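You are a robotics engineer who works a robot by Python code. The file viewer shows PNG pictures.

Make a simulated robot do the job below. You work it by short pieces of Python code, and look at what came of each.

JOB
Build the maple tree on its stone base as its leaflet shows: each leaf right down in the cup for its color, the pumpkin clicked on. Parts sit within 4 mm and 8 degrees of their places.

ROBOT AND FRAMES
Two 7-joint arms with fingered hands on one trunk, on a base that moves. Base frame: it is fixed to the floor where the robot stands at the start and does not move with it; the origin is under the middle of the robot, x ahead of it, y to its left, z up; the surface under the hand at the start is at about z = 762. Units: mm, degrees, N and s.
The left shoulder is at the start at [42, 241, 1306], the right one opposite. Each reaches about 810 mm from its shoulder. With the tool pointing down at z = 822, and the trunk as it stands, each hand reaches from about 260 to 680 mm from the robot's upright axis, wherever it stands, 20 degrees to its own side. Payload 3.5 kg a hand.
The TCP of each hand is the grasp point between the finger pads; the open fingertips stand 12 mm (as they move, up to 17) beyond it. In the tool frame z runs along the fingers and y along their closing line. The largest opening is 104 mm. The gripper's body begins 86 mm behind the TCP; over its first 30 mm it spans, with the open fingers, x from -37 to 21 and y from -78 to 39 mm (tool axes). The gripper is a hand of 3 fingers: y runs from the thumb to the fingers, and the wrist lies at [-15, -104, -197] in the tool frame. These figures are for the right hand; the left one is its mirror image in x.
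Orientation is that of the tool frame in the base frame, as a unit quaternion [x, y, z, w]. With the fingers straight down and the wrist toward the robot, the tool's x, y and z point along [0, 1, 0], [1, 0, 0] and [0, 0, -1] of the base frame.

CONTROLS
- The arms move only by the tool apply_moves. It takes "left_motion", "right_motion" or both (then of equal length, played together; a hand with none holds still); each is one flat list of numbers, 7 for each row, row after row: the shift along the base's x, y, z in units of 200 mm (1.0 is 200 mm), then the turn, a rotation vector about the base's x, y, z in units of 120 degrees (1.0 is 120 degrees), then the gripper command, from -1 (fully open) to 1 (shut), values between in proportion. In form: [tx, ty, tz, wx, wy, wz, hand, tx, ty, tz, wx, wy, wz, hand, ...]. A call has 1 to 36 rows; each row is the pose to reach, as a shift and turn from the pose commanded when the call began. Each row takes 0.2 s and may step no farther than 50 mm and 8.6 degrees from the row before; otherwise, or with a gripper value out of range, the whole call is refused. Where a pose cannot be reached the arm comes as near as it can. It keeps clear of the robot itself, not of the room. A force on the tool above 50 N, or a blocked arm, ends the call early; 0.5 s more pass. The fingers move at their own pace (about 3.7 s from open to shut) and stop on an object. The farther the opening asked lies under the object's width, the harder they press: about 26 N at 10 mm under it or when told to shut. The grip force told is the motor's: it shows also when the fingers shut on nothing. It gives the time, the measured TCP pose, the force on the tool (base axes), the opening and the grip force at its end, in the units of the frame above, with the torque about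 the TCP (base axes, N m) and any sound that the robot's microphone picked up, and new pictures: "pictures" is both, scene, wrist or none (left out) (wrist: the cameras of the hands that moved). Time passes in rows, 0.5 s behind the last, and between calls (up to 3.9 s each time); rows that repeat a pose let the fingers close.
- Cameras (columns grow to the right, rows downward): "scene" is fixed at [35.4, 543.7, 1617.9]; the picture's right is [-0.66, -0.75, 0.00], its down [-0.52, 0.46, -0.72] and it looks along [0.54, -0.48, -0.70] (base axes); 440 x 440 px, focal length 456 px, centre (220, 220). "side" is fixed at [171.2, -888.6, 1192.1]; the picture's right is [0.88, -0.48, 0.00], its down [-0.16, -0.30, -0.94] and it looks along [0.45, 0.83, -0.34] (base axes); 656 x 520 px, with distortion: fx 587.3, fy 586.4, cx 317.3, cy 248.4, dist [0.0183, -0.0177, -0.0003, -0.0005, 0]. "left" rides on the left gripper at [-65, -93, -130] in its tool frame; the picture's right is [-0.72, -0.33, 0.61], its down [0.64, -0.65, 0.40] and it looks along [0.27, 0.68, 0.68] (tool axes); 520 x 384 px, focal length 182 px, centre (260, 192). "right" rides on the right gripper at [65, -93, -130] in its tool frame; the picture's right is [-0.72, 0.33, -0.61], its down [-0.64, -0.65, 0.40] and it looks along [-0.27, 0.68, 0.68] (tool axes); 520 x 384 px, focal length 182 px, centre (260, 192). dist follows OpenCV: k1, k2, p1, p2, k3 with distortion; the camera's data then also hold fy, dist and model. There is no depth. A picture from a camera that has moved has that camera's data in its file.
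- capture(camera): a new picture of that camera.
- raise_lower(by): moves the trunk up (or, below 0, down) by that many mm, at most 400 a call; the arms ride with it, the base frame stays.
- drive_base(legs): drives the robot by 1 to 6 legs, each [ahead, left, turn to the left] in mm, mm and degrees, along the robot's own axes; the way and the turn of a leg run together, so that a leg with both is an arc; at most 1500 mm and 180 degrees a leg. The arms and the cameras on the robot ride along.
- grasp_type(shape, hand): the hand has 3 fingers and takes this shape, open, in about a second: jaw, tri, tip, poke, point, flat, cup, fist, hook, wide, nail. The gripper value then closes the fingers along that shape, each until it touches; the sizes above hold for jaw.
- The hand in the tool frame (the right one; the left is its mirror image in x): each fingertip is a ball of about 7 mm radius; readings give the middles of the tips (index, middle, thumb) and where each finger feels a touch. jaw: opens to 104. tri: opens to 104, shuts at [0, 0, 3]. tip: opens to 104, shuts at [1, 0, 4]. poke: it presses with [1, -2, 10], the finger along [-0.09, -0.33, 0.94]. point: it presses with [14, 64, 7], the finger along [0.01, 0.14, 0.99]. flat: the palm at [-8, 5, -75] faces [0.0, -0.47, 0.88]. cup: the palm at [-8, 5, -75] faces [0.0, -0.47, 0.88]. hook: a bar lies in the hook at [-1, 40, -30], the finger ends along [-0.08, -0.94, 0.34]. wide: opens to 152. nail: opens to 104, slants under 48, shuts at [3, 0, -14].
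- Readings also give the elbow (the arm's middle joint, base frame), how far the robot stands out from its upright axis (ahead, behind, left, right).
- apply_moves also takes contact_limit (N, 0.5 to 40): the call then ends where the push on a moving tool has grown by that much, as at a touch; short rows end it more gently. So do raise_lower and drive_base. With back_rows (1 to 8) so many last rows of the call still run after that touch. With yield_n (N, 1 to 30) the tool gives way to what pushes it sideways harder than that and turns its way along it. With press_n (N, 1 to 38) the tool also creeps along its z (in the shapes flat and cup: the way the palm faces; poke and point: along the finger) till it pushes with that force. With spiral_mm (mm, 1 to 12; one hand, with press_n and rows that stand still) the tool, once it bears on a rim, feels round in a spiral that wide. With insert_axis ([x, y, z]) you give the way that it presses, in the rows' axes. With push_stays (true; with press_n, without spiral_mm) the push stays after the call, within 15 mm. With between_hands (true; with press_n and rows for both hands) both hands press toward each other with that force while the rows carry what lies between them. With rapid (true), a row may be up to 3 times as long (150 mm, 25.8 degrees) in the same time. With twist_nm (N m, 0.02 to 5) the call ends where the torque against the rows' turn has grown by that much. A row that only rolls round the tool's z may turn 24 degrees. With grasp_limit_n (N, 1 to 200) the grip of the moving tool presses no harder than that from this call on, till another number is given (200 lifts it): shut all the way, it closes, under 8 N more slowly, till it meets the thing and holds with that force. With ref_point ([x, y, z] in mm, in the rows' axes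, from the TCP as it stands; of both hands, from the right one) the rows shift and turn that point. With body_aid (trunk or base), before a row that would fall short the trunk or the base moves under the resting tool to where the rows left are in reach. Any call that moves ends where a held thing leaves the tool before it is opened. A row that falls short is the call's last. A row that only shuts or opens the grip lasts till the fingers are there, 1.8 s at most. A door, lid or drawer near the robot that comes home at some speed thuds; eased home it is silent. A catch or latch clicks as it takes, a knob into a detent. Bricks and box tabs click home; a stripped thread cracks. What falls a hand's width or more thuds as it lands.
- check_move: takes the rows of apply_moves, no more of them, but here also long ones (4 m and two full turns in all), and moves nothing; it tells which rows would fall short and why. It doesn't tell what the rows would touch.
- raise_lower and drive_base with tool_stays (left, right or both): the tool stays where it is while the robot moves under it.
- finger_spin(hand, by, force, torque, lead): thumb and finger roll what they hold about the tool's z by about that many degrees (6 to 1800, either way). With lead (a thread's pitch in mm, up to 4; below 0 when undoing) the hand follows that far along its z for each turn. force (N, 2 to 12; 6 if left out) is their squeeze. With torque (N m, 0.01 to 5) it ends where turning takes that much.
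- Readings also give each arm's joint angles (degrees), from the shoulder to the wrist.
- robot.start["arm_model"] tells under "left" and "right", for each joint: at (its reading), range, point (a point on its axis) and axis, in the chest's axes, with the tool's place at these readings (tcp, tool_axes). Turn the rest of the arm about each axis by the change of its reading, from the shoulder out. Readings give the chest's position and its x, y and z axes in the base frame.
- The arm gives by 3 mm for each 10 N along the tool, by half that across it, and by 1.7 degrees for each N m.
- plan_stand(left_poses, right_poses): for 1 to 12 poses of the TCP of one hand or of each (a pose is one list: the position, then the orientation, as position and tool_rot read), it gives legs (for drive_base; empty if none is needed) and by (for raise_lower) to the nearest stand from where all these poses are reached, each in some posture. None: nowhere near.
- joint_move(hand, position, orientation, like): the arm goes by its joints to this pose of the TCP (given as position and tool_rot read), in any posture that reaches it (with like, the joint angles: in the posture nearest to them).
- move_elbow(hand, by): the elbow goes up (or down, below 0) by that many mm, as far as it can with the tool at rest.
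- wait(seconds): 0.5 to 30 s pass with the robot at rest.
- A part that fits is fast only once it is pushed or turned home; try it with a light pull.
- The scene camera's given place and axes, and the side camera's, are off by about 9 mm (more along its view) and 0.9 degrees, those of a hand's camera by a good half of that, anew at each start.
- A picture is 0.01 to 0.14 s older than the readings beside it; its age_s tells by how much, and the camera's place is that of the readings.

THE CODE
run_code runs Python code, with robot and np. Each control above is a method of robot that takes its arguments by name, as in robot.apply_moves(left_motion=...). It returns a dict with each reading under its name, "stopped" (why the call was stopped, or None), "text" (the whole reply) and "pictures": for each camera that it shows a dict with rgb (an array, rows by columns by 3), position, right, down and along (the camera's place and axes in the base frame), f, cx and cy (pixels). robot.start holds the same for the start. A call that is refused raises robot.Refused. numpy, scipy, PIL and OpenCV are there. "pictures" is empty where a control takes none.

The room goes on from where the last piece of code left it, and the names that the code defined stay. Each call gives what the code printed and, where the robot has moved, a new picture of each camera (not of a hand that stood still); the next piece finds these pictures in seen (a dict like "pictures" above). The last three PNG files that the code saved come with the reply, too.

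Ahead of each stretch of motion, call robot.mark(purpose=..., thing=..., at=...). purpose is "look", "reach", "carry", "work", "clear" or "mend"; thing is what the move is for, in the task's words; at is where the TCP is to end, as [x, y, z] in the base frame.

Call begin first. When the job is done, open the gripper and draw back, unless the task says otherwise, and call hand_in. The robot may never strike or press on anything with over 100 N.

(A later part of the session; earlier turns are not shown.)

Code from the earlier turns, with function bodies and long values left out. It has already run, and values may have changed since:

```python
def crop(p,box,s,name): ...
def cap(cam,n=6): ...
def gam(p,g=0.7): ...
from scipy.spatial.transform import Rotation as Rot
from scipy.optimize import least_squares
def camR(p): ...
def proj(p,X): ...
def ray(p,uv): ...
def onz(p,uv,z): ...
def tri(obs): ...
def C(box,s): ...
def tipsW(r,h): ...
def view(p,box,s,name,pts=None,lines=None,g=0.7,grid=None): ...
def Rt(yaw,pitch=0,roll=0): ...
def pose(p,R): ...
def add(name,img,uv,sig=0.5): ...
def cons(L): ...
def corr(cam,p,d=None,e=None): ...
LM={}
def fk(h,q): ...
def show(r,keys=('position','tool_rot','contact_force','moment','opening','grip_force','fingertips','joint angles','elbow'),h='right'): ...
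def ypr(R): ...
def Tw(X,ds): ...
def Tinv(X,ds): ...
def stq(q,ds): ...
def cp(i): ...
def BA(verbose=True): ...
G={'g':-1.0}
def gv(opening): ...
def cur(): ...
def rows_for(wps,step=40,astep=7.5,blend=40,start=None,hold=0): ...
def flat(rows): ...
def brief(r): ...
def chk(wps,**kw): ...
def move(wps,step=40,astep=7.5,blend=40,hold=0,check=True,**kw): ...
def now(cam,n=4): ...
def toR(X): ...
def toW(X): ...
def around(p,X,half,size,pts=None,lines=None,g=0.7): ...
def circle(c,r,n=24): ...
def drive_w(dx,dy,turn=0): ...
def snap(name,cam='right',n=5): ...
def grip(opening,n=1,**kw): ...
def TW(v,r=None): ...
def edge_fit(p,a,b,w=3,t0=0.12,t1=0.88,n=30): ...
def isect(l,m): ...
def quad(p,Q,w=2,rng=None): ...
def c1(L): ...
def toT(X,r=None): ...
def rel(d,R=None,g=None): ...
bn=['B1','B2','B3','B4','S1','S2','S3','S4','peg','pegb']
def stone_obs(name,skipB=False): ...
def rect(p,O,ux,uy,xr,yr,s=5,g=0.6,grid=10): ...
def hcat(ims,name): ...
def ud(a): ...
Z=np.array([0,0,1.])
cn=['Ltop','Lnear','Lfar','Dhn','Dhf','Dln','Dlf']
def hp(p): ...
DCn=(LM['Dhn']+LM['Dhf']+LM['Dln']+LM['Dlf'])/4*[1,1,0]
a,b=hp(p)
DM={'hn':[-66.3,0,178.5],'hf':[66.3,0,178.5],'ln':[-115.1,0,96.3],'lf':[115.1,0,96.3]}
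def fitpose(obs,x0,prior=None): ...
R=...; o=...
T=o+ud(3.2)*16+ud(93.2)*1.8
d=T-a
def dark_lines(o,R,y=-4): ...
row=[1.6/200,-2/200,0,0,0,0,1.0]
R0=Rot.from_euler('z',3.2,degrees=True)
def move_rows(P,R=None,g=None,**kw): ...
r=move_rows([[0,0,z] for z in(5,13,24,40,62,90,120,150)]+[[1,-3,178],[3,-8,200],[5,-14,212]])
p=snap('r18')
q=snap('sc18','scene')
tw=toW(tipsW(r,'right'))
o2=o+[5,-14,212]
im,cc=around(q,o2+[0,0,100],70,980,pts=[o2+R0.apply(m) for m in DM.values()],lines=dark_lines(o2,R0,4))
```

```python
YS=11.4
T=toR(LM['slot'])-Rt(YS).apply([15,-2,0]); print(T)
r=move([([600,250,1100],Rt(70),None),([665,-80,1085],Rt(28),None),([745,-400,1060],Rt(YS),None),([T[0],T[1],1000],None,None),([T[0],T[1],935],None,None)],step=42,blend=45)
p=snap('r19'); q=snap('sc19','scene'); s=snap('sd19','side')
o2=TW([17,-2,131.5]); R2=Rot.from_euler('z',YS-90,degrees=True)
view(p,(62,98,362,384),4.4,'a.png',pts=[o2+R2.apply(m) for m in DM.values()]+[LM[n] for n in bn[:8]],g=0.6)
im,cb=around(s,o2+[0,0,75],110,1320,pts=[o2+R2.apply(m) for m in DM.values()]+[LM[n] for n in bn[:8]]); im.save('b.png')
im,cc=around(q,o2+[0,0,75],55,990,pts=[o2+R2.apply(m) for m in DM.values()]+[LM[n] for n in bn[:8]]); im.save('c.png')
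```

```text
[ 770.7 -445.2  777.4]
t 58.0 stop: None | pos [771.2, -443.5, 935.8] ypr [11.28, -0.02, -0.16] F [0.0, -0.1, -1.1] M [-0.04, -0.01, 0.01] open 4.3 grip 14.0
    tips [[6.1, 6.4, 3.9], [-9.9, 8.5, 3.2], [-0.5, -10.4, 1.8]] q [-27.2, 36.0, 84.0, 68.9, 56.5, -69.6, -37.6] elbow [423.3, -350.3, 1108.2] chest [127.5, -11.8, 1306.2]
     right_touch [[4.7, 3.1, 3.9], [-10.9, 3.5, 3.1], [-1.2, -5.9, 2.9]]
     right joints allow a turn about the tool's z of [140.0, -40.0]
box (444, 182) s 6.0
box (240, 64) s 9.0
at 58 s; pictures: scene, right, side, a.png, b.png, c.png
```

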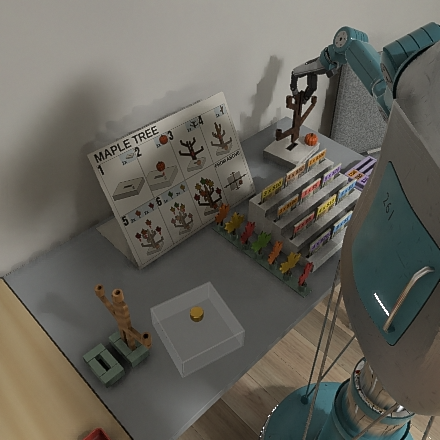

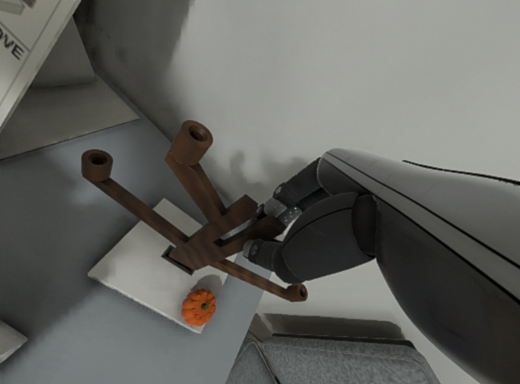

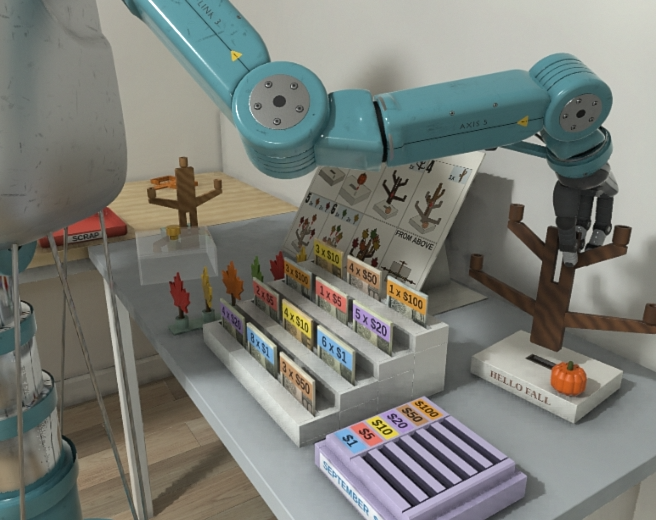

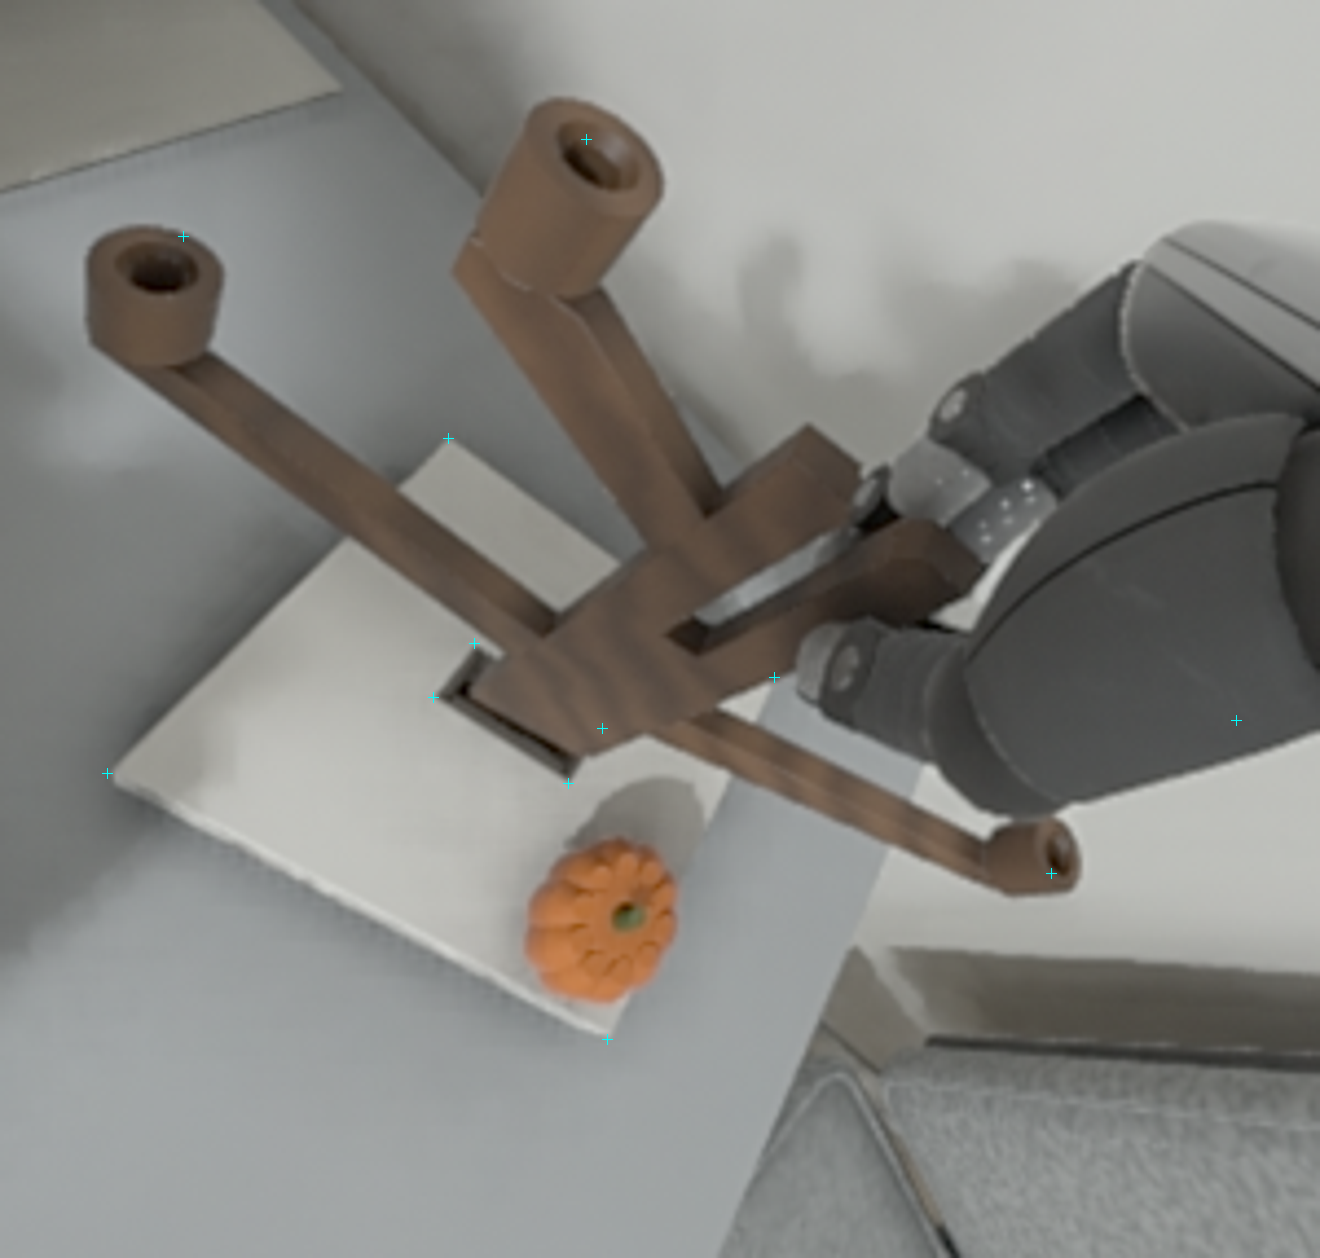

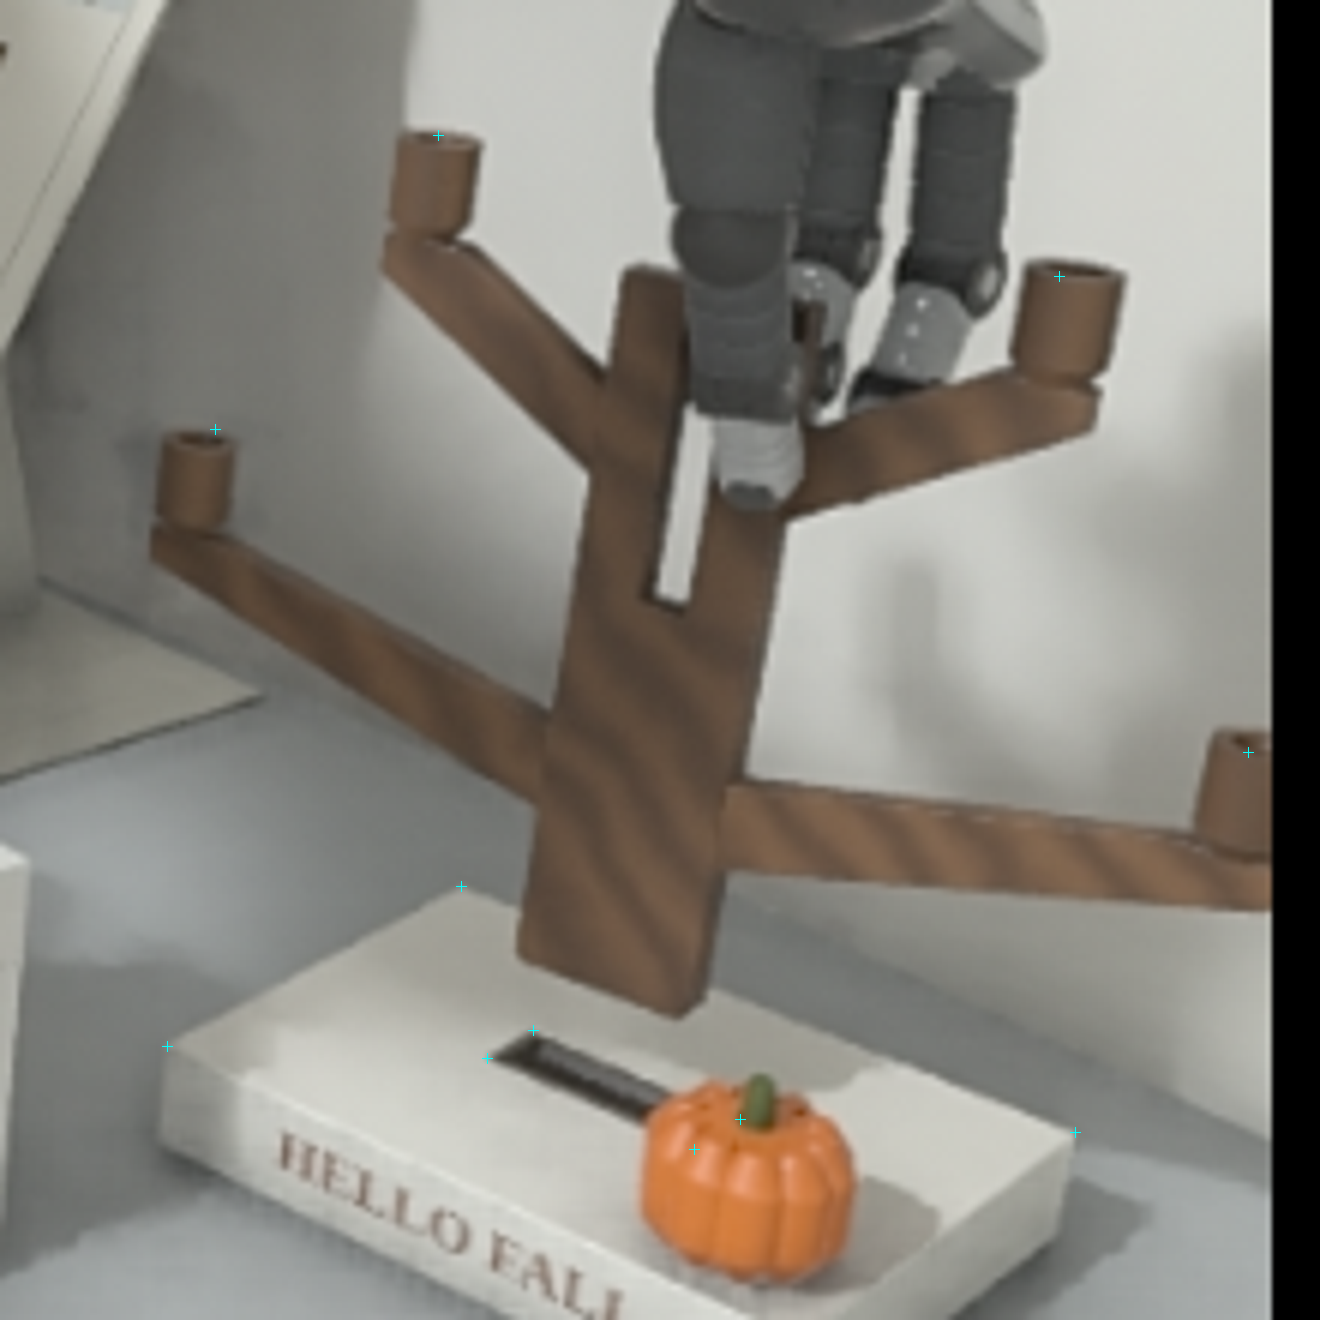

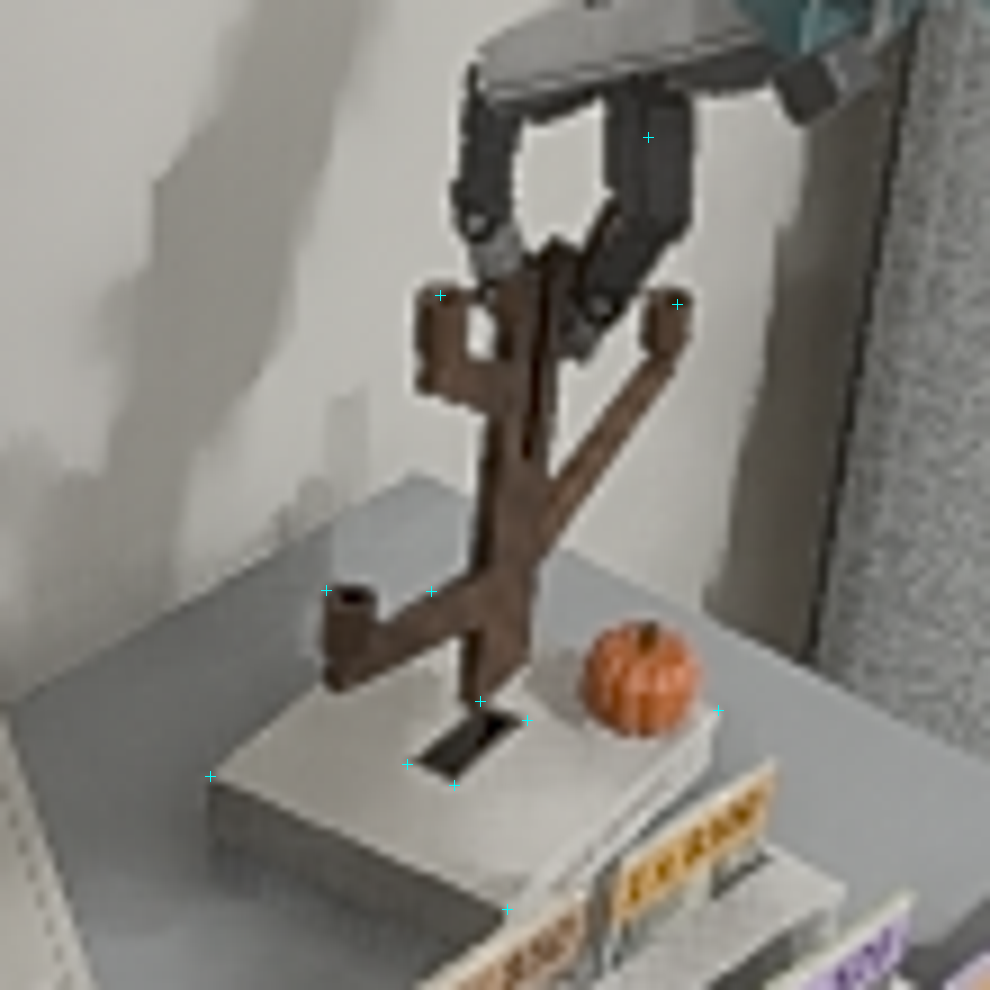

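```python
ca=C((62,98),4.4)
SM={'B1':[60,75,0],'B2':[60,-75,0],'B3':[-60,-75,0],'B4':[-60,75,0],'S1':[9.55,25,0],'S2':[9.55,-25,0],'S3':[-9.55,-25,0],'S4':[-9.55,25,0]}
BODY={'stone':np.array([*LM['slot'],YS,0,0])}
def bR(x): return Rot.from_euler('ZYX',x[3:6],degrees=True)
def bW(x,m): return bR(x).apply(np.array(m,float))+x[:3]
def joint(obs,init,prior,hand,hs=(1.2,1.2,1.2,.15,.15,.15),quiet=False):
    """obs: (cam or 'h', body, model point, uv, sigma)"""
    ks=list(init); x0=np.concatenate([np.zeros(6)]+[np.array(init[k],float) for k in ks]); pr=np.concatenate([hs]+[prior[k] for k in ks])
    def f(x):
        h=corr('right',hand,x[:6]); r=[]
        for c,b,m,uv,s in obs:
            i=6+6*ks.index(b); r.append((proj(h if isinstance(c,str) else c,bW(x[i:i+6],m))[0]-uv)/s)
        return np.concatenate(r+[(x-x0)/pr])
    s=least_squares(f,x0,x_scale='jac'); sd_=np.sqrt(np.diag(np.linalg.inv(s.jac.T@s.jac)))
    out={k:s.x[6+6*i:12+6*i] for i,k in enumerate(ks)}
    if not quiet:
        print('res',s.fun[:2*len(obs)].round(1).tolist()); print('hand d',s.x[:6].round(2).tolist())
        for i,k in enumerate(ks): print(k,out[k].round(2).tolist(),'sd',sd_[6+6*i:12+6*i].round(2).tolist())
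    return out,corr('right',hand,s.x[:6])
def stoneq(p,rng,w=2.5): return quad(p,proj(p,[bW(BODY['stone'],SM[n]) for n in('B1','B2','B3','B4')]),w,rng)
Qh=stoneq(p,[(.05,.45),(.02,.45),(.05,.95),(.05,.55)]); Qs=stoneq(s,[(.5,.95),(.05,.9),(.05,.95),(.05,.9)],1.5)
print(np.round(Qh,1).tolist(),np.round(Qs,1).tolist())
obs=[('h','stone',SM['B1'],Qh[0],.4),('h','stone',SM['B2'],Qh[1],.5),('h','stone',SM['B4'],ca(110,774),.7),('h','stone',SM['B3'],ca(612,1036),.7),
('h','stone',SM['S1'],ca(477,646),.5),('h','stone',SM['S4'],ca(436,696),.5),('h','stone',SM['S3'],ca(570,781),.5),
(s,'stone',SM['B1'],Qs[0],.4),(s,'stone',SM['B2'],Qs[1],.4),(s,'stone',SM['B4'],cb(167,1047),.5),(s,'stone',SM['S1'],cb(533,1030),.4),(s,'stone',SM['S4'],cb(489,1058),.4),(s,'stone',SM['B3'],(460+702/6,278+766/6),.4),
('h','dark',DM['hn'],ca(599,156),.5),('h','dark',DM['ln'],ca(158,267),.5),('h','dark',DM['lf'],ca(1058,854),.5),
('h','dark',[-4.8,-4,90],ca(666,634),.7),('h','dark',[4.8,-4,90],ca(700,657),.7),('h','dark',[-20,-4,1],ca(470,692),.7),('h','dark',[20,-4,1],ca(588,756),.7),
(s,'dark',DM['hn'],cb(441,140),.3),(s,'dark',DM['hf'],cb(1076,270),.3),(s,'dark',DM['ln'],cb(200,438),.3),(s,'dark',DM['lf'],cb(1257,738),.6),
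(s,'dark',[-4.8,-4,90],cb(643,600),.5),(s,'dark',[4.8,-4,90],cb(686,614),.5),(s,'dark',[-20,-4,1],cb(515,960),.5),(s,'dark',[20,-4,1],cb(680,1021),.5),
(q,'dark',DM['ln'],cc(351,596),.5),(q,'dark',DM['hn'],cc(441,294),.5),(q,'dark',DM['lf'],cc(669,296),.5)]
out,h=joint(obs,dict(stone=BODY['stone'],dark=[*o2,YS-90,0,0]),dict(stone=[1,1,.3,.5,.02,.02],dark=[20,20,20,10,10,10]),p)
BODY.update(out); a,b=hp(h); print(a,ypr(b))
```

```text
[[163.7, 197.3], [238.1, 251.8], [200.6, 335.3], [86.0, 274.7]] [[520.8, 329.9], [623.5, 371.1], [577.0, 405.0], [470.6, 356.9]]
res [0.9, 0.7, 0.5, 0.2, 0.5, -0.7, -0.1, 0.2, -0.2, -1.1, -0.4, 0.6, 0.4, 0.6, -0.2, -0.5, -0.2, -0.7, -0.3, -0.5, -0.4, 0.3, -1.3, 0.1, 1.0, 0.5, -0.2, -0.8, 0.2, 0.2, 0.3, 0.2, -1.6, -0.1, -1.0, -0.2, -0.2, -0.2, 0.8, 0.9, -0.5, -1.5, 0.8, 0.1, 0.2, 0.7, 1.9, 2.2, -1.1, 0.5, -0.9, 0.2, -0.7, -1.6, 2.2, 0.0, -0.6, 0.3, 0.3, 0.4, -0.4, 0.5]
hand d [-1.16, -0.97, -1.09, 0.13, -0.16, 0.03]
stone [765.28, -430.66, 777.28, 11.34, 0.0, -0.0] sd [0.39, 0.31, 0.24, 0.15, 0.02, 0.02]
dark [759.39, -430.34, 804.44, -75.61, -0.13, -3.06] sd [0.51, 0.37, 0.24, 0.16, 0.1, 0.23]
[ 771.  -443.7  934.7] [11.18, 0.17, -0.09]
at 58 s; pictures: none, as the robot has not moved
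```

```python
def place_wp(a,b,x,xt):
    """waypoint that takes the held body from pose x to pose xt, hand truly at a,b"""
    xt=np.array(xt,float); Rd=bR(xt)*bR(x).inv(); p0,R0=cur()
    return (p0+(xt[:3]+Rd.apply(a-x[:3])-a),Rd*R0,None)
S_=BODY['stone']; xt=np.array([S_[0],S_[1],779.5,S_[3]-90,0,0])
r=move([place_wp(a,b,BODY['dark'],xt)],step=9,blend=1)
p=snap('r20'); q=snap('sc20','scene'); s=snap('sd20','side')
sp=[bW(S_,m) for m in SM.values()]
view(p,(62,98,362,384),4.4,'a.png',pts=[bW(xt,m) for m in DM.values()]+sp,lines=dark_lines(xt[:3],bR(xt)),g=0.6)
view(s,(444,202,664,422),6,'b.png',pts=[bW(xt,m) for m in DM.values()]+sp,lines=dark_lines(xt[:3],bR(xt)))
```

```text
t 59.4 stop: None | pos [770.0, -447.3, 909.9] ypr [8.1, 3.12, 0.43] F [0.2, 0.1, 0.2] M [-0.02, -0.02, 0.0] open 4.7 grip 14.3
    tips [[6.1, 6.4, 3.9], [-9.9, 8.5, 3.2], [-0.5, -10.4, 1.8]] q [-24.9, 32.9, 84.0, 67.5, 56.3, -64.3, -39.4] elbow [415.9, -340.3, 1095.5] chest [127.6, -11.8, 1306.2]
     right_touch [[4.8, 2.4, 3.5], [-11.3, 3.4, 4.2], [-0.8, -6.1, 2.8]]
     right joints allow a turn about the tool's z of [140.0, -40.0]
at 59 s; pictures: scene, right, side, a.png, b.png
```

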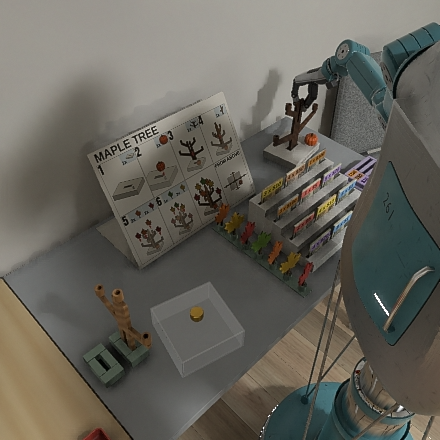

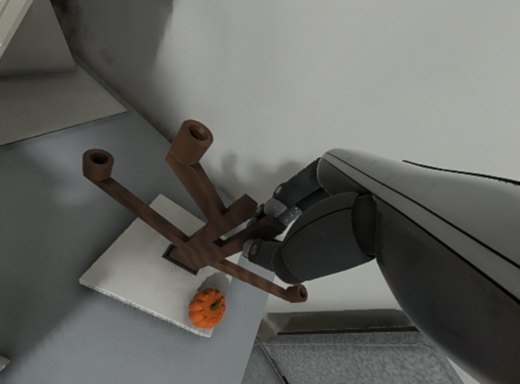

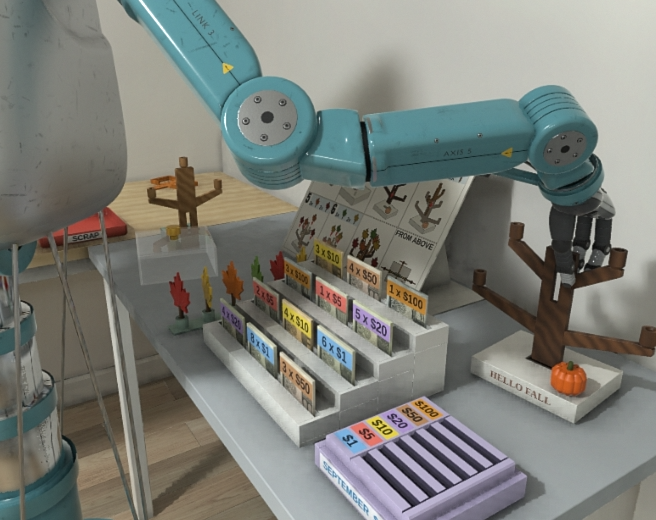

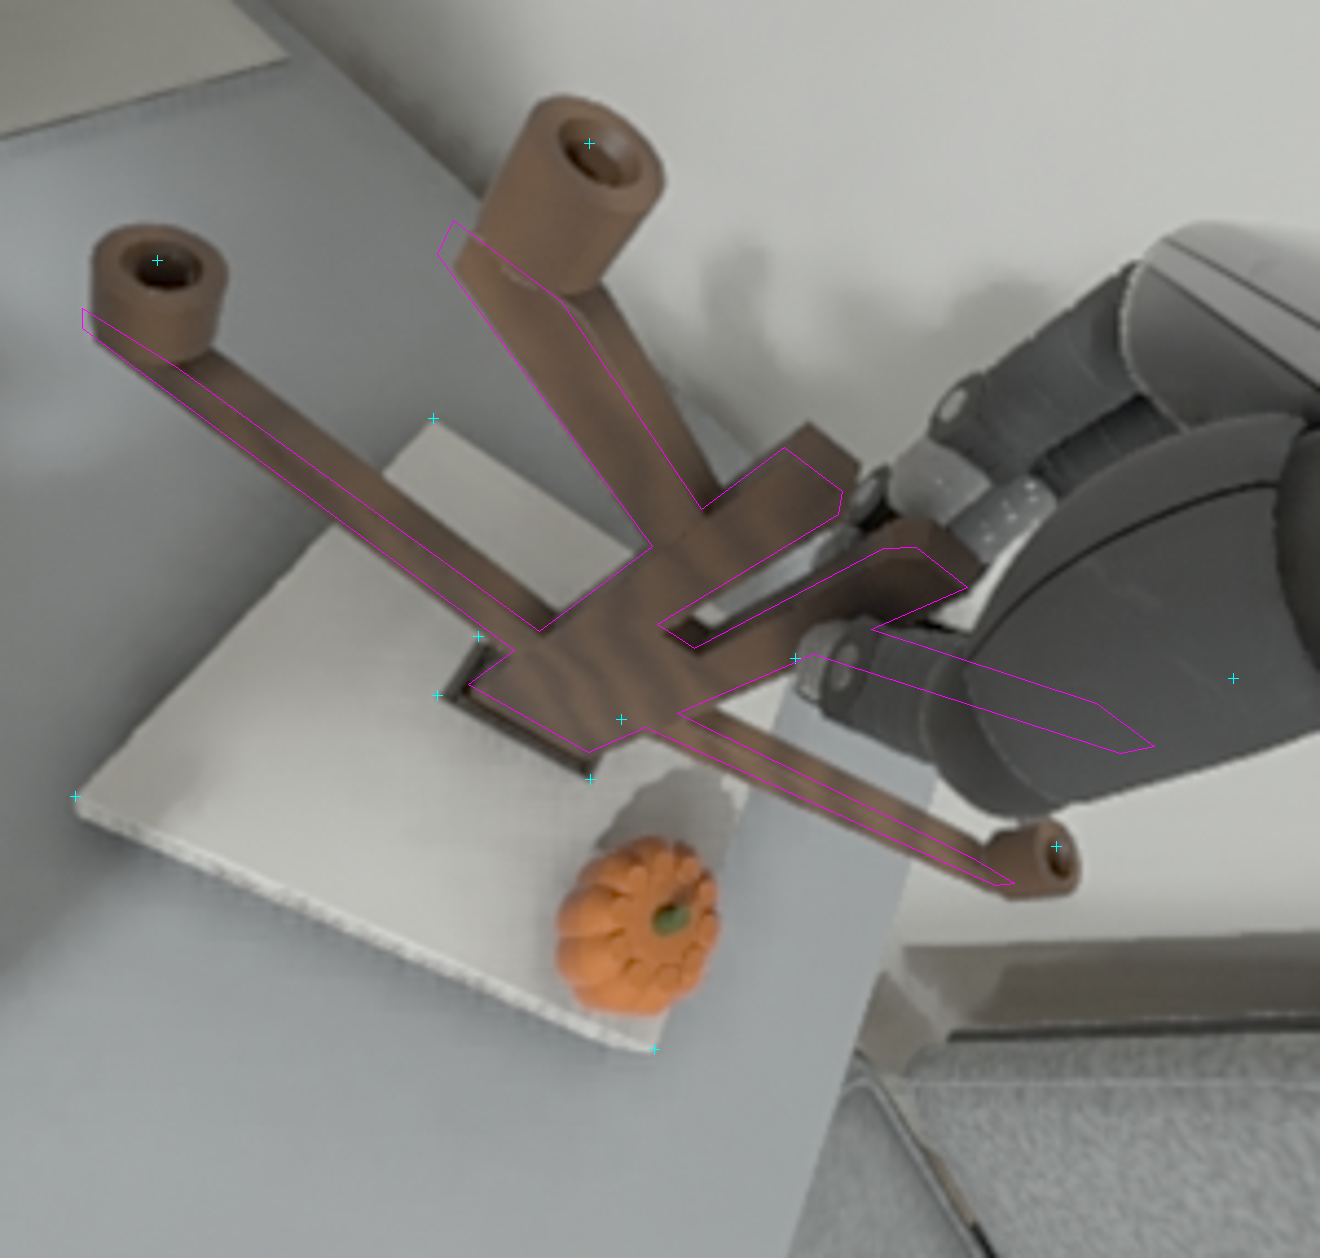

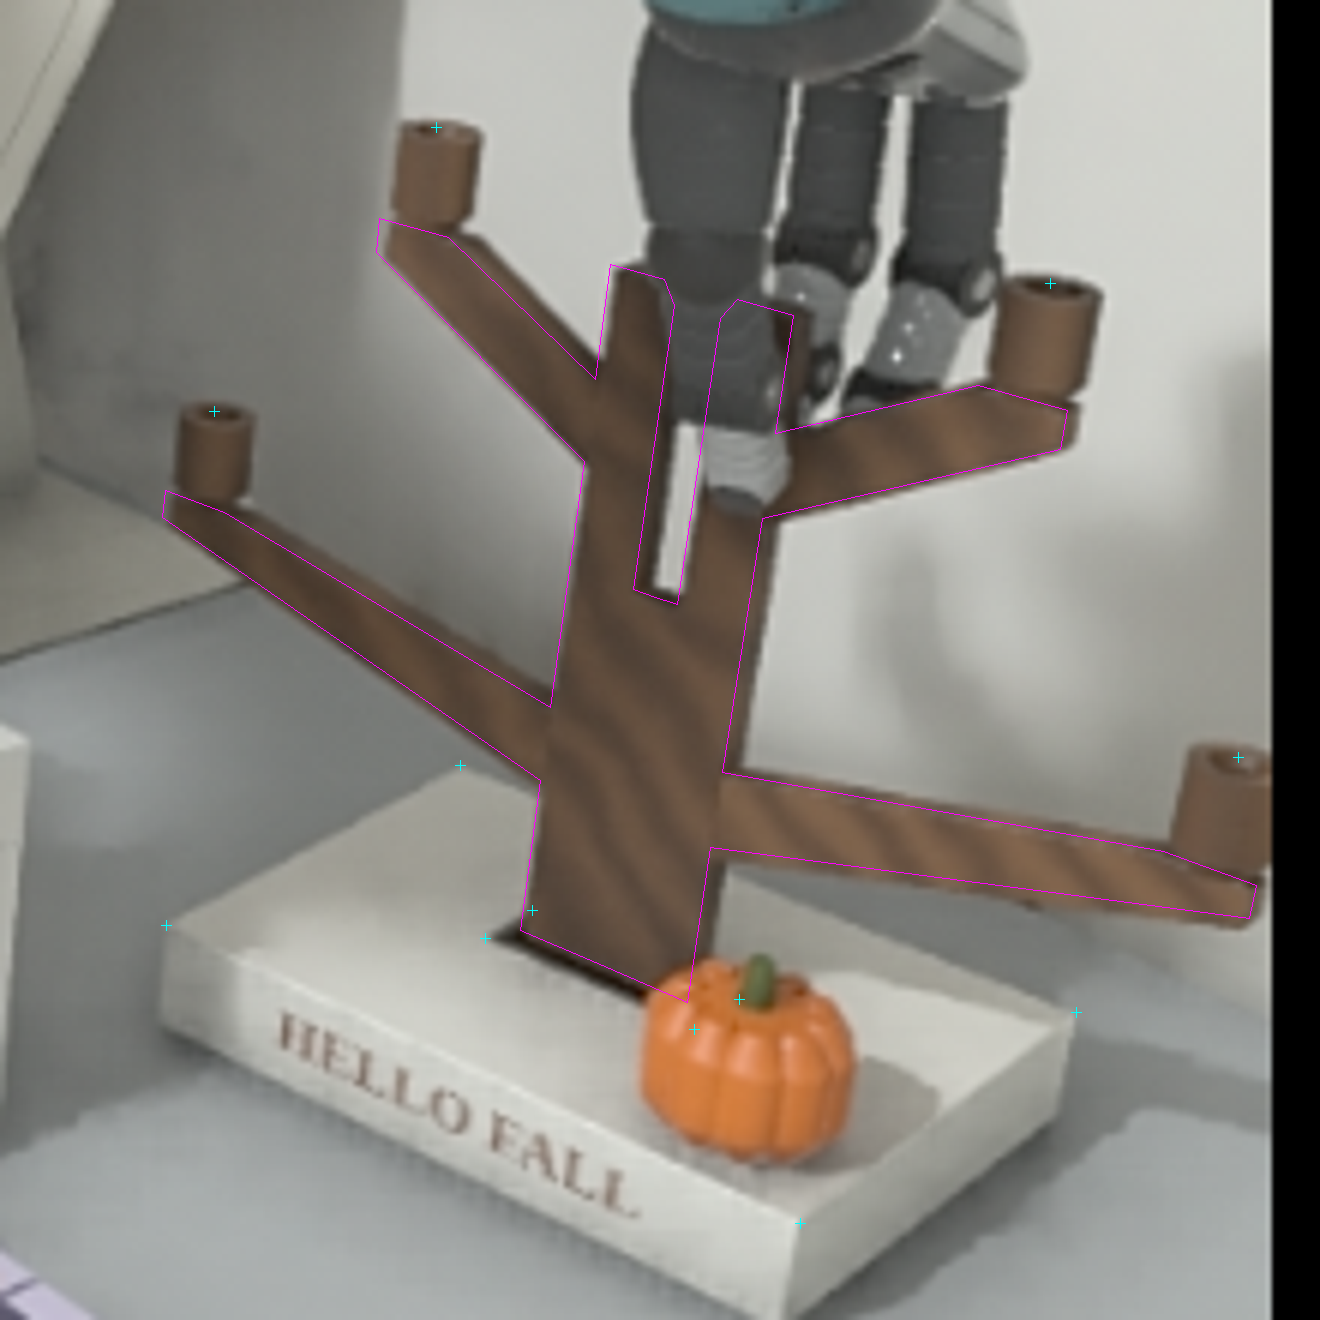

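```python
robot.mark(purpose='work',thing='dark trunk plate',at=[770,-447,886])
r=move([rel([-0.2,0.2,-29])],step=3.5,blend=0.1,contact_limit=5)
p=snap('r21'); q=snap('sc21','scene'); s=snap('sd21','side')
xt[2]=779.5+r['right_position'][2]-909.9; print(xt)
view(p,(62,98,362,384),4.4,'a.png',pts=[bW(xt,m) for m in DM.values()]+sp,g=0.6)
view(s,(444,222,664,442),6,'b.png',pts=[bW(xt,m) for m in DM.values()]+sp,lines=dark_lines(xt[:3],bR(xt)))
```

```text
t 61.8 stop: stopped in row 10 (right hand): the force on the tool changed by as much as was asked; the commanded pose now lies on the row's line, as far along as the tool got | pos [770.3, -446.5, 889.4] ypr [8.26, 2.96, 0.44] F [-0.6, -0.4, 0.7] M [-0.02, -0.01, 0.03] open 3.6 grip 14.0
    tips [[6.1, 6.4, 3.9], [-11.8, 7.0, 4.1], [0.3, -11.8, 3.4]] q [-23.5, 32.8, 82.8, 63.8, 56.7, -61.5, -42.4] elbow [419.5, -334.7, 1094.1] chest [127.3, -11.6, 1306.2]
     right_touch [[4.8, 1.8, 4.2], [-10.9, 2.4, 4.8], [-0.3, -6.2, 3.3]]
     right joints allow a turn about the tool's z of [140.0, -30.0]
     stopped in row 10 (right hand) the force on the tool changed by as much as was asked; the commanded pose now lies on the row's line, as far along as the tool got
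[ 765.3 -430.7  759.   -78.7    0.     0. ]
at 62 s; pictures: scene, right, side, a.png, b.png
```

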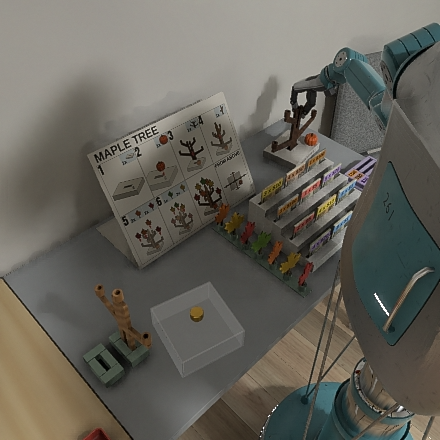

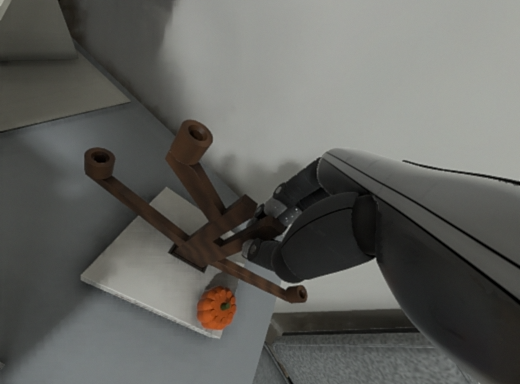

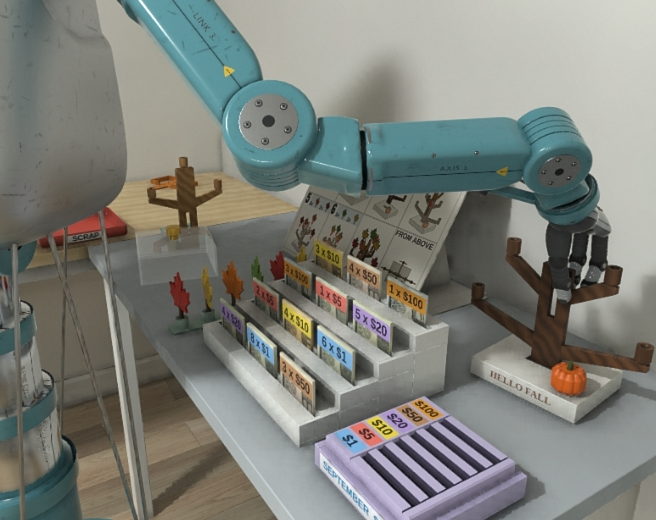

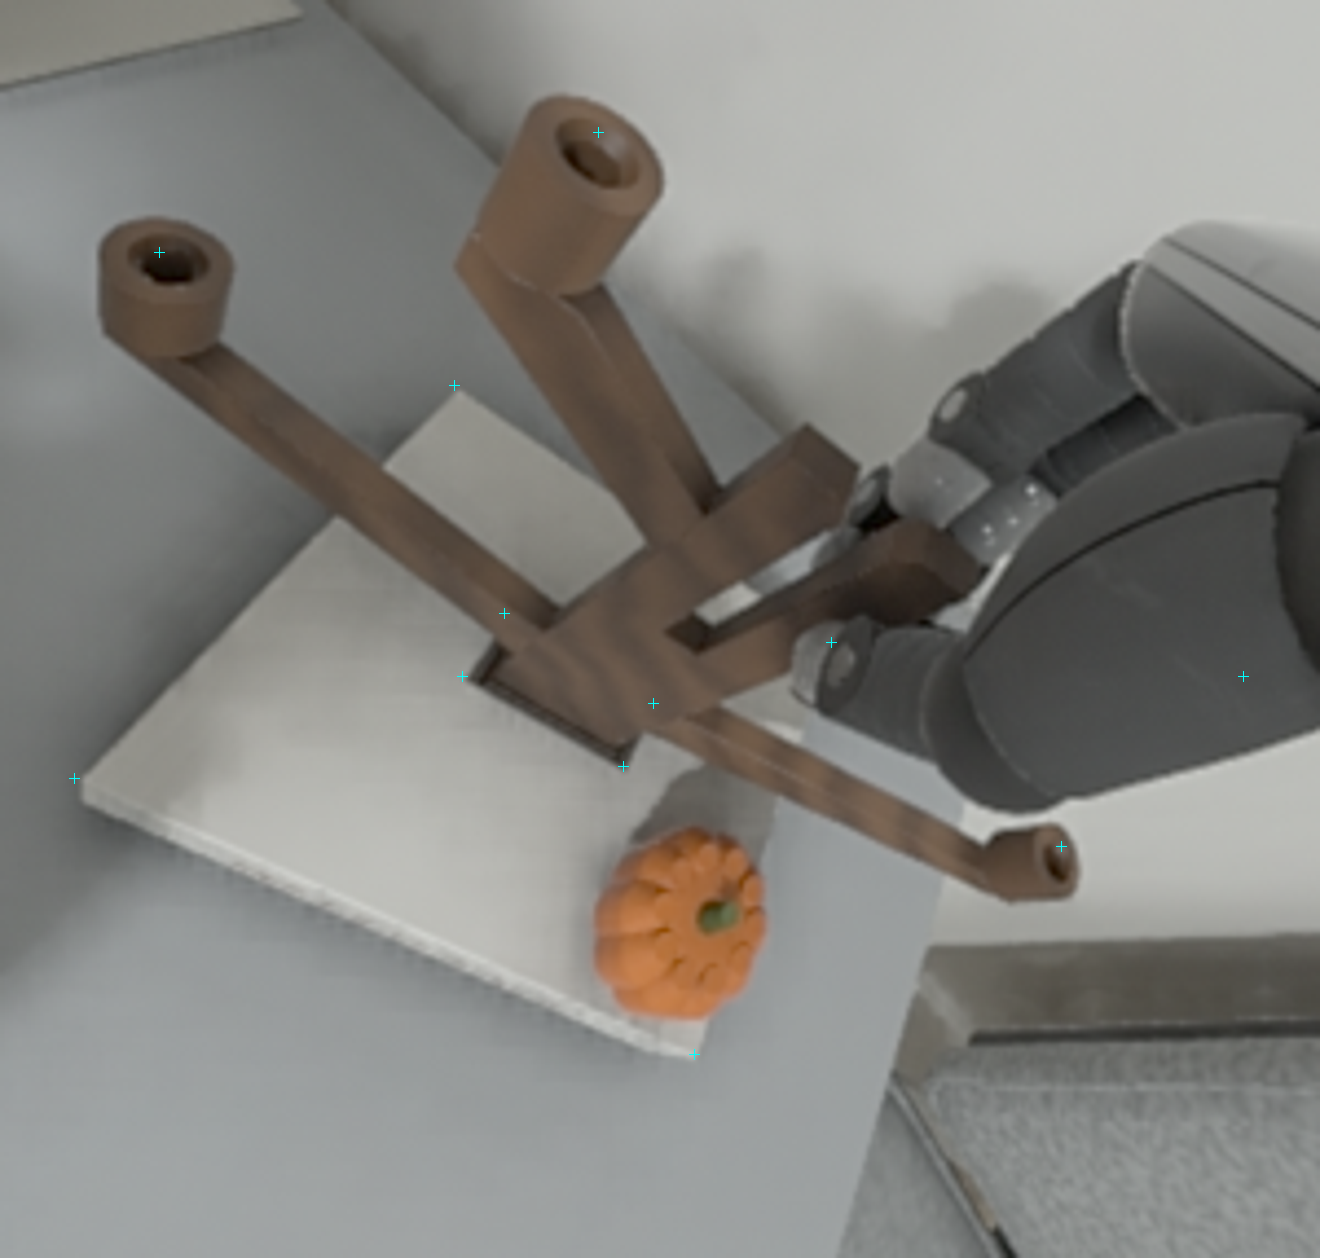

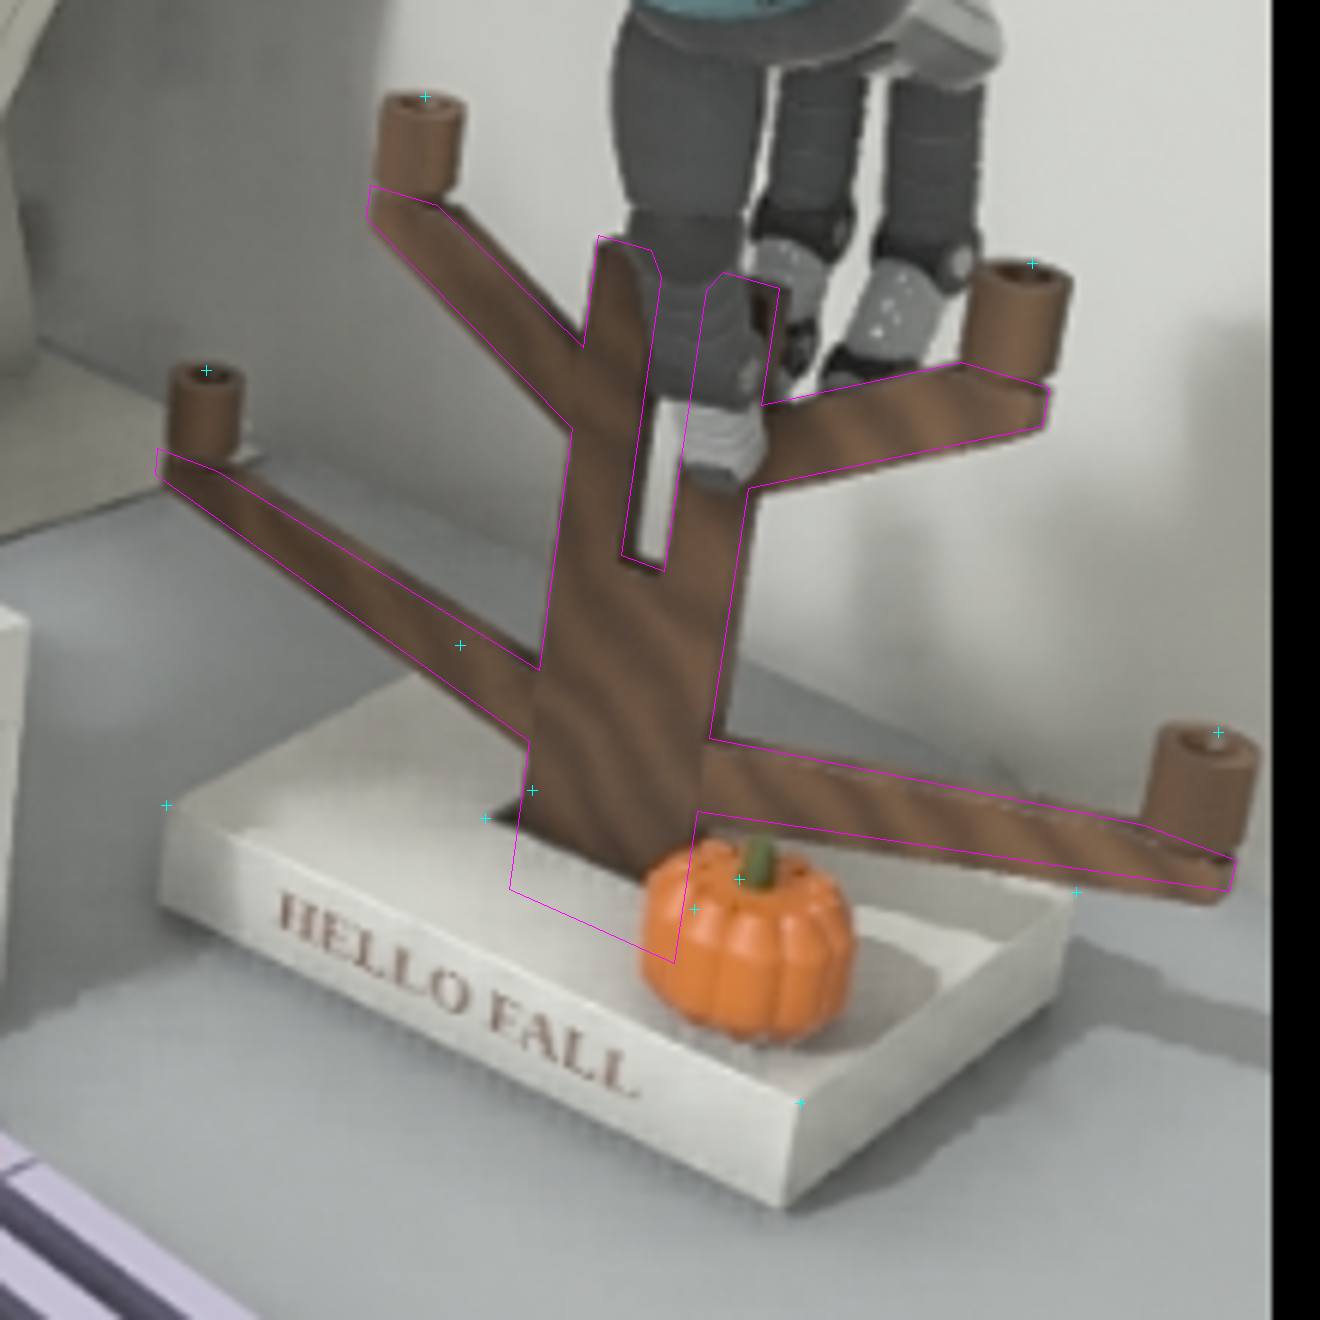

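```python
S0_=np.array([*LM['slot'],YS,0,0])
ims=[rect(cp(i),bW(S0_,[4.75,0,0]),ud(YS-90),Z,(-30,30),(-35,15),10,g=0.45,grid=5) for i in('r8','r9')]
hcat(ims,'a.png')
x19=out['dark']; rect(cp('sd19'),bW(x19,[0,-4,0]),bR(x19).apply([1,0,0]),bR(x19).apply([0,0,1]),(-40,40),(-15,60),10,grid=5).save('b.png')
```

```text
at 62 s; pictures: a.png, b.png
```

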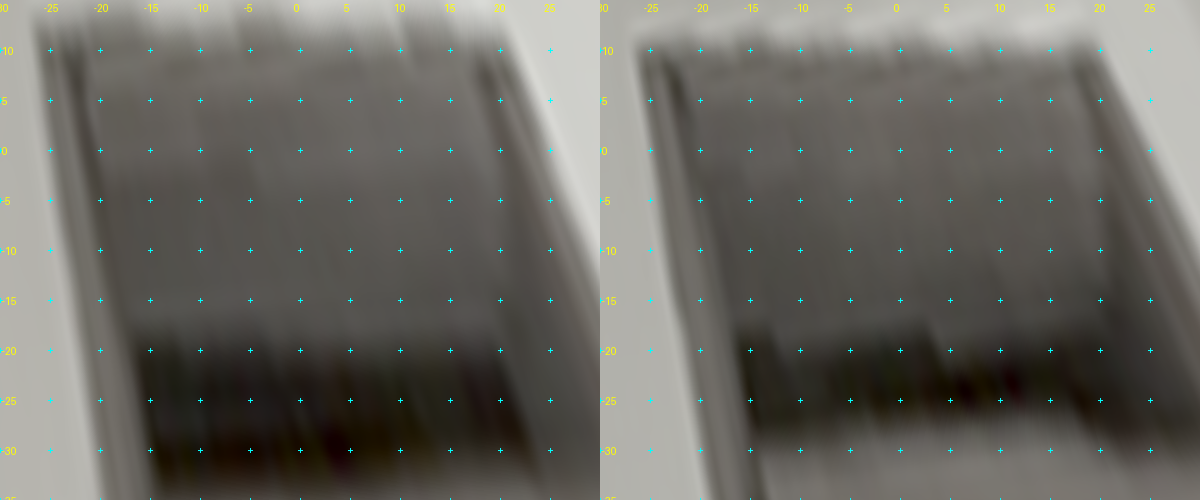

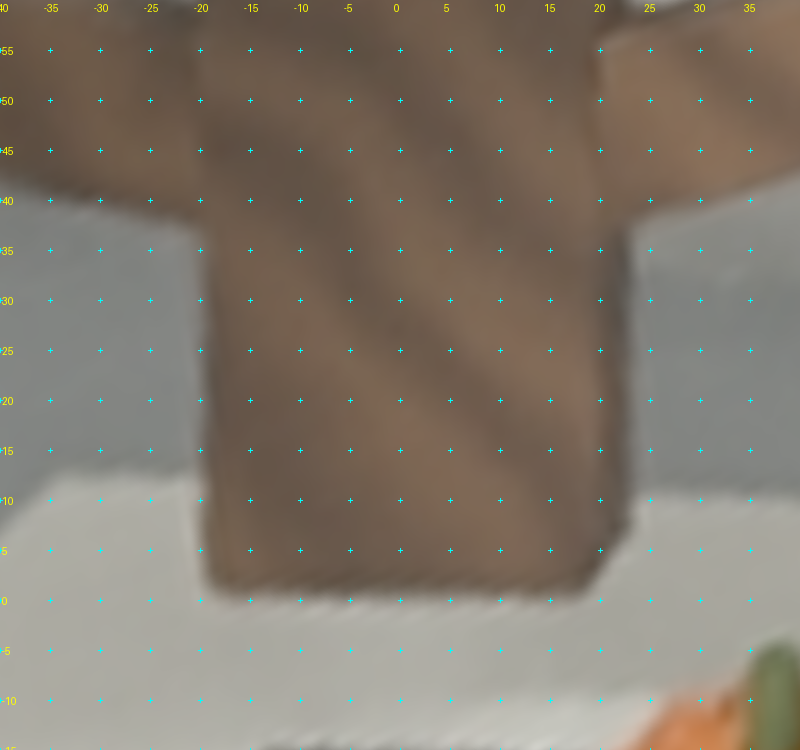

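```python
r=move([rel([0,0,-7])],step=1.8,blend=0.1,contact_limit=10)
s2=now('side')
hcat([view(x,(464,222,656,422),3.4,None,pts=[bW(xt,m) for m in DM.values()]+sp) for x in (s,s2)],'b.png')
```

```text
t 63.2 stop: None | pos [770.3, -445.9, 888.8] ypr [8.27, 3.18, 0.18] F [0.5, -0.1, 9.6] M [-0.02, 0.0, 0.05] open 3.5 grip 13.7
    tips [[6.1, 6.4, 3.9], [-11.8, 7.0, 4.1], [0.3, -11.8, 3.4]] q [-23.3, 32.9, 82.7, 63.1, 56.9, -60.9, -43.0] elbow [419.5, -334.7, 1094.1] chest [125.8, -11.4, 1306.1]
     right_touch [[4.9, 1.5, 2.4], [-10.9, 2.1, 3.7], [-0.2, -7.4, 1.9]]
     right joints allow a turn about the tool's z of [140.0, -30.0]
at 63 s; pictures: scene, side, b.png
```

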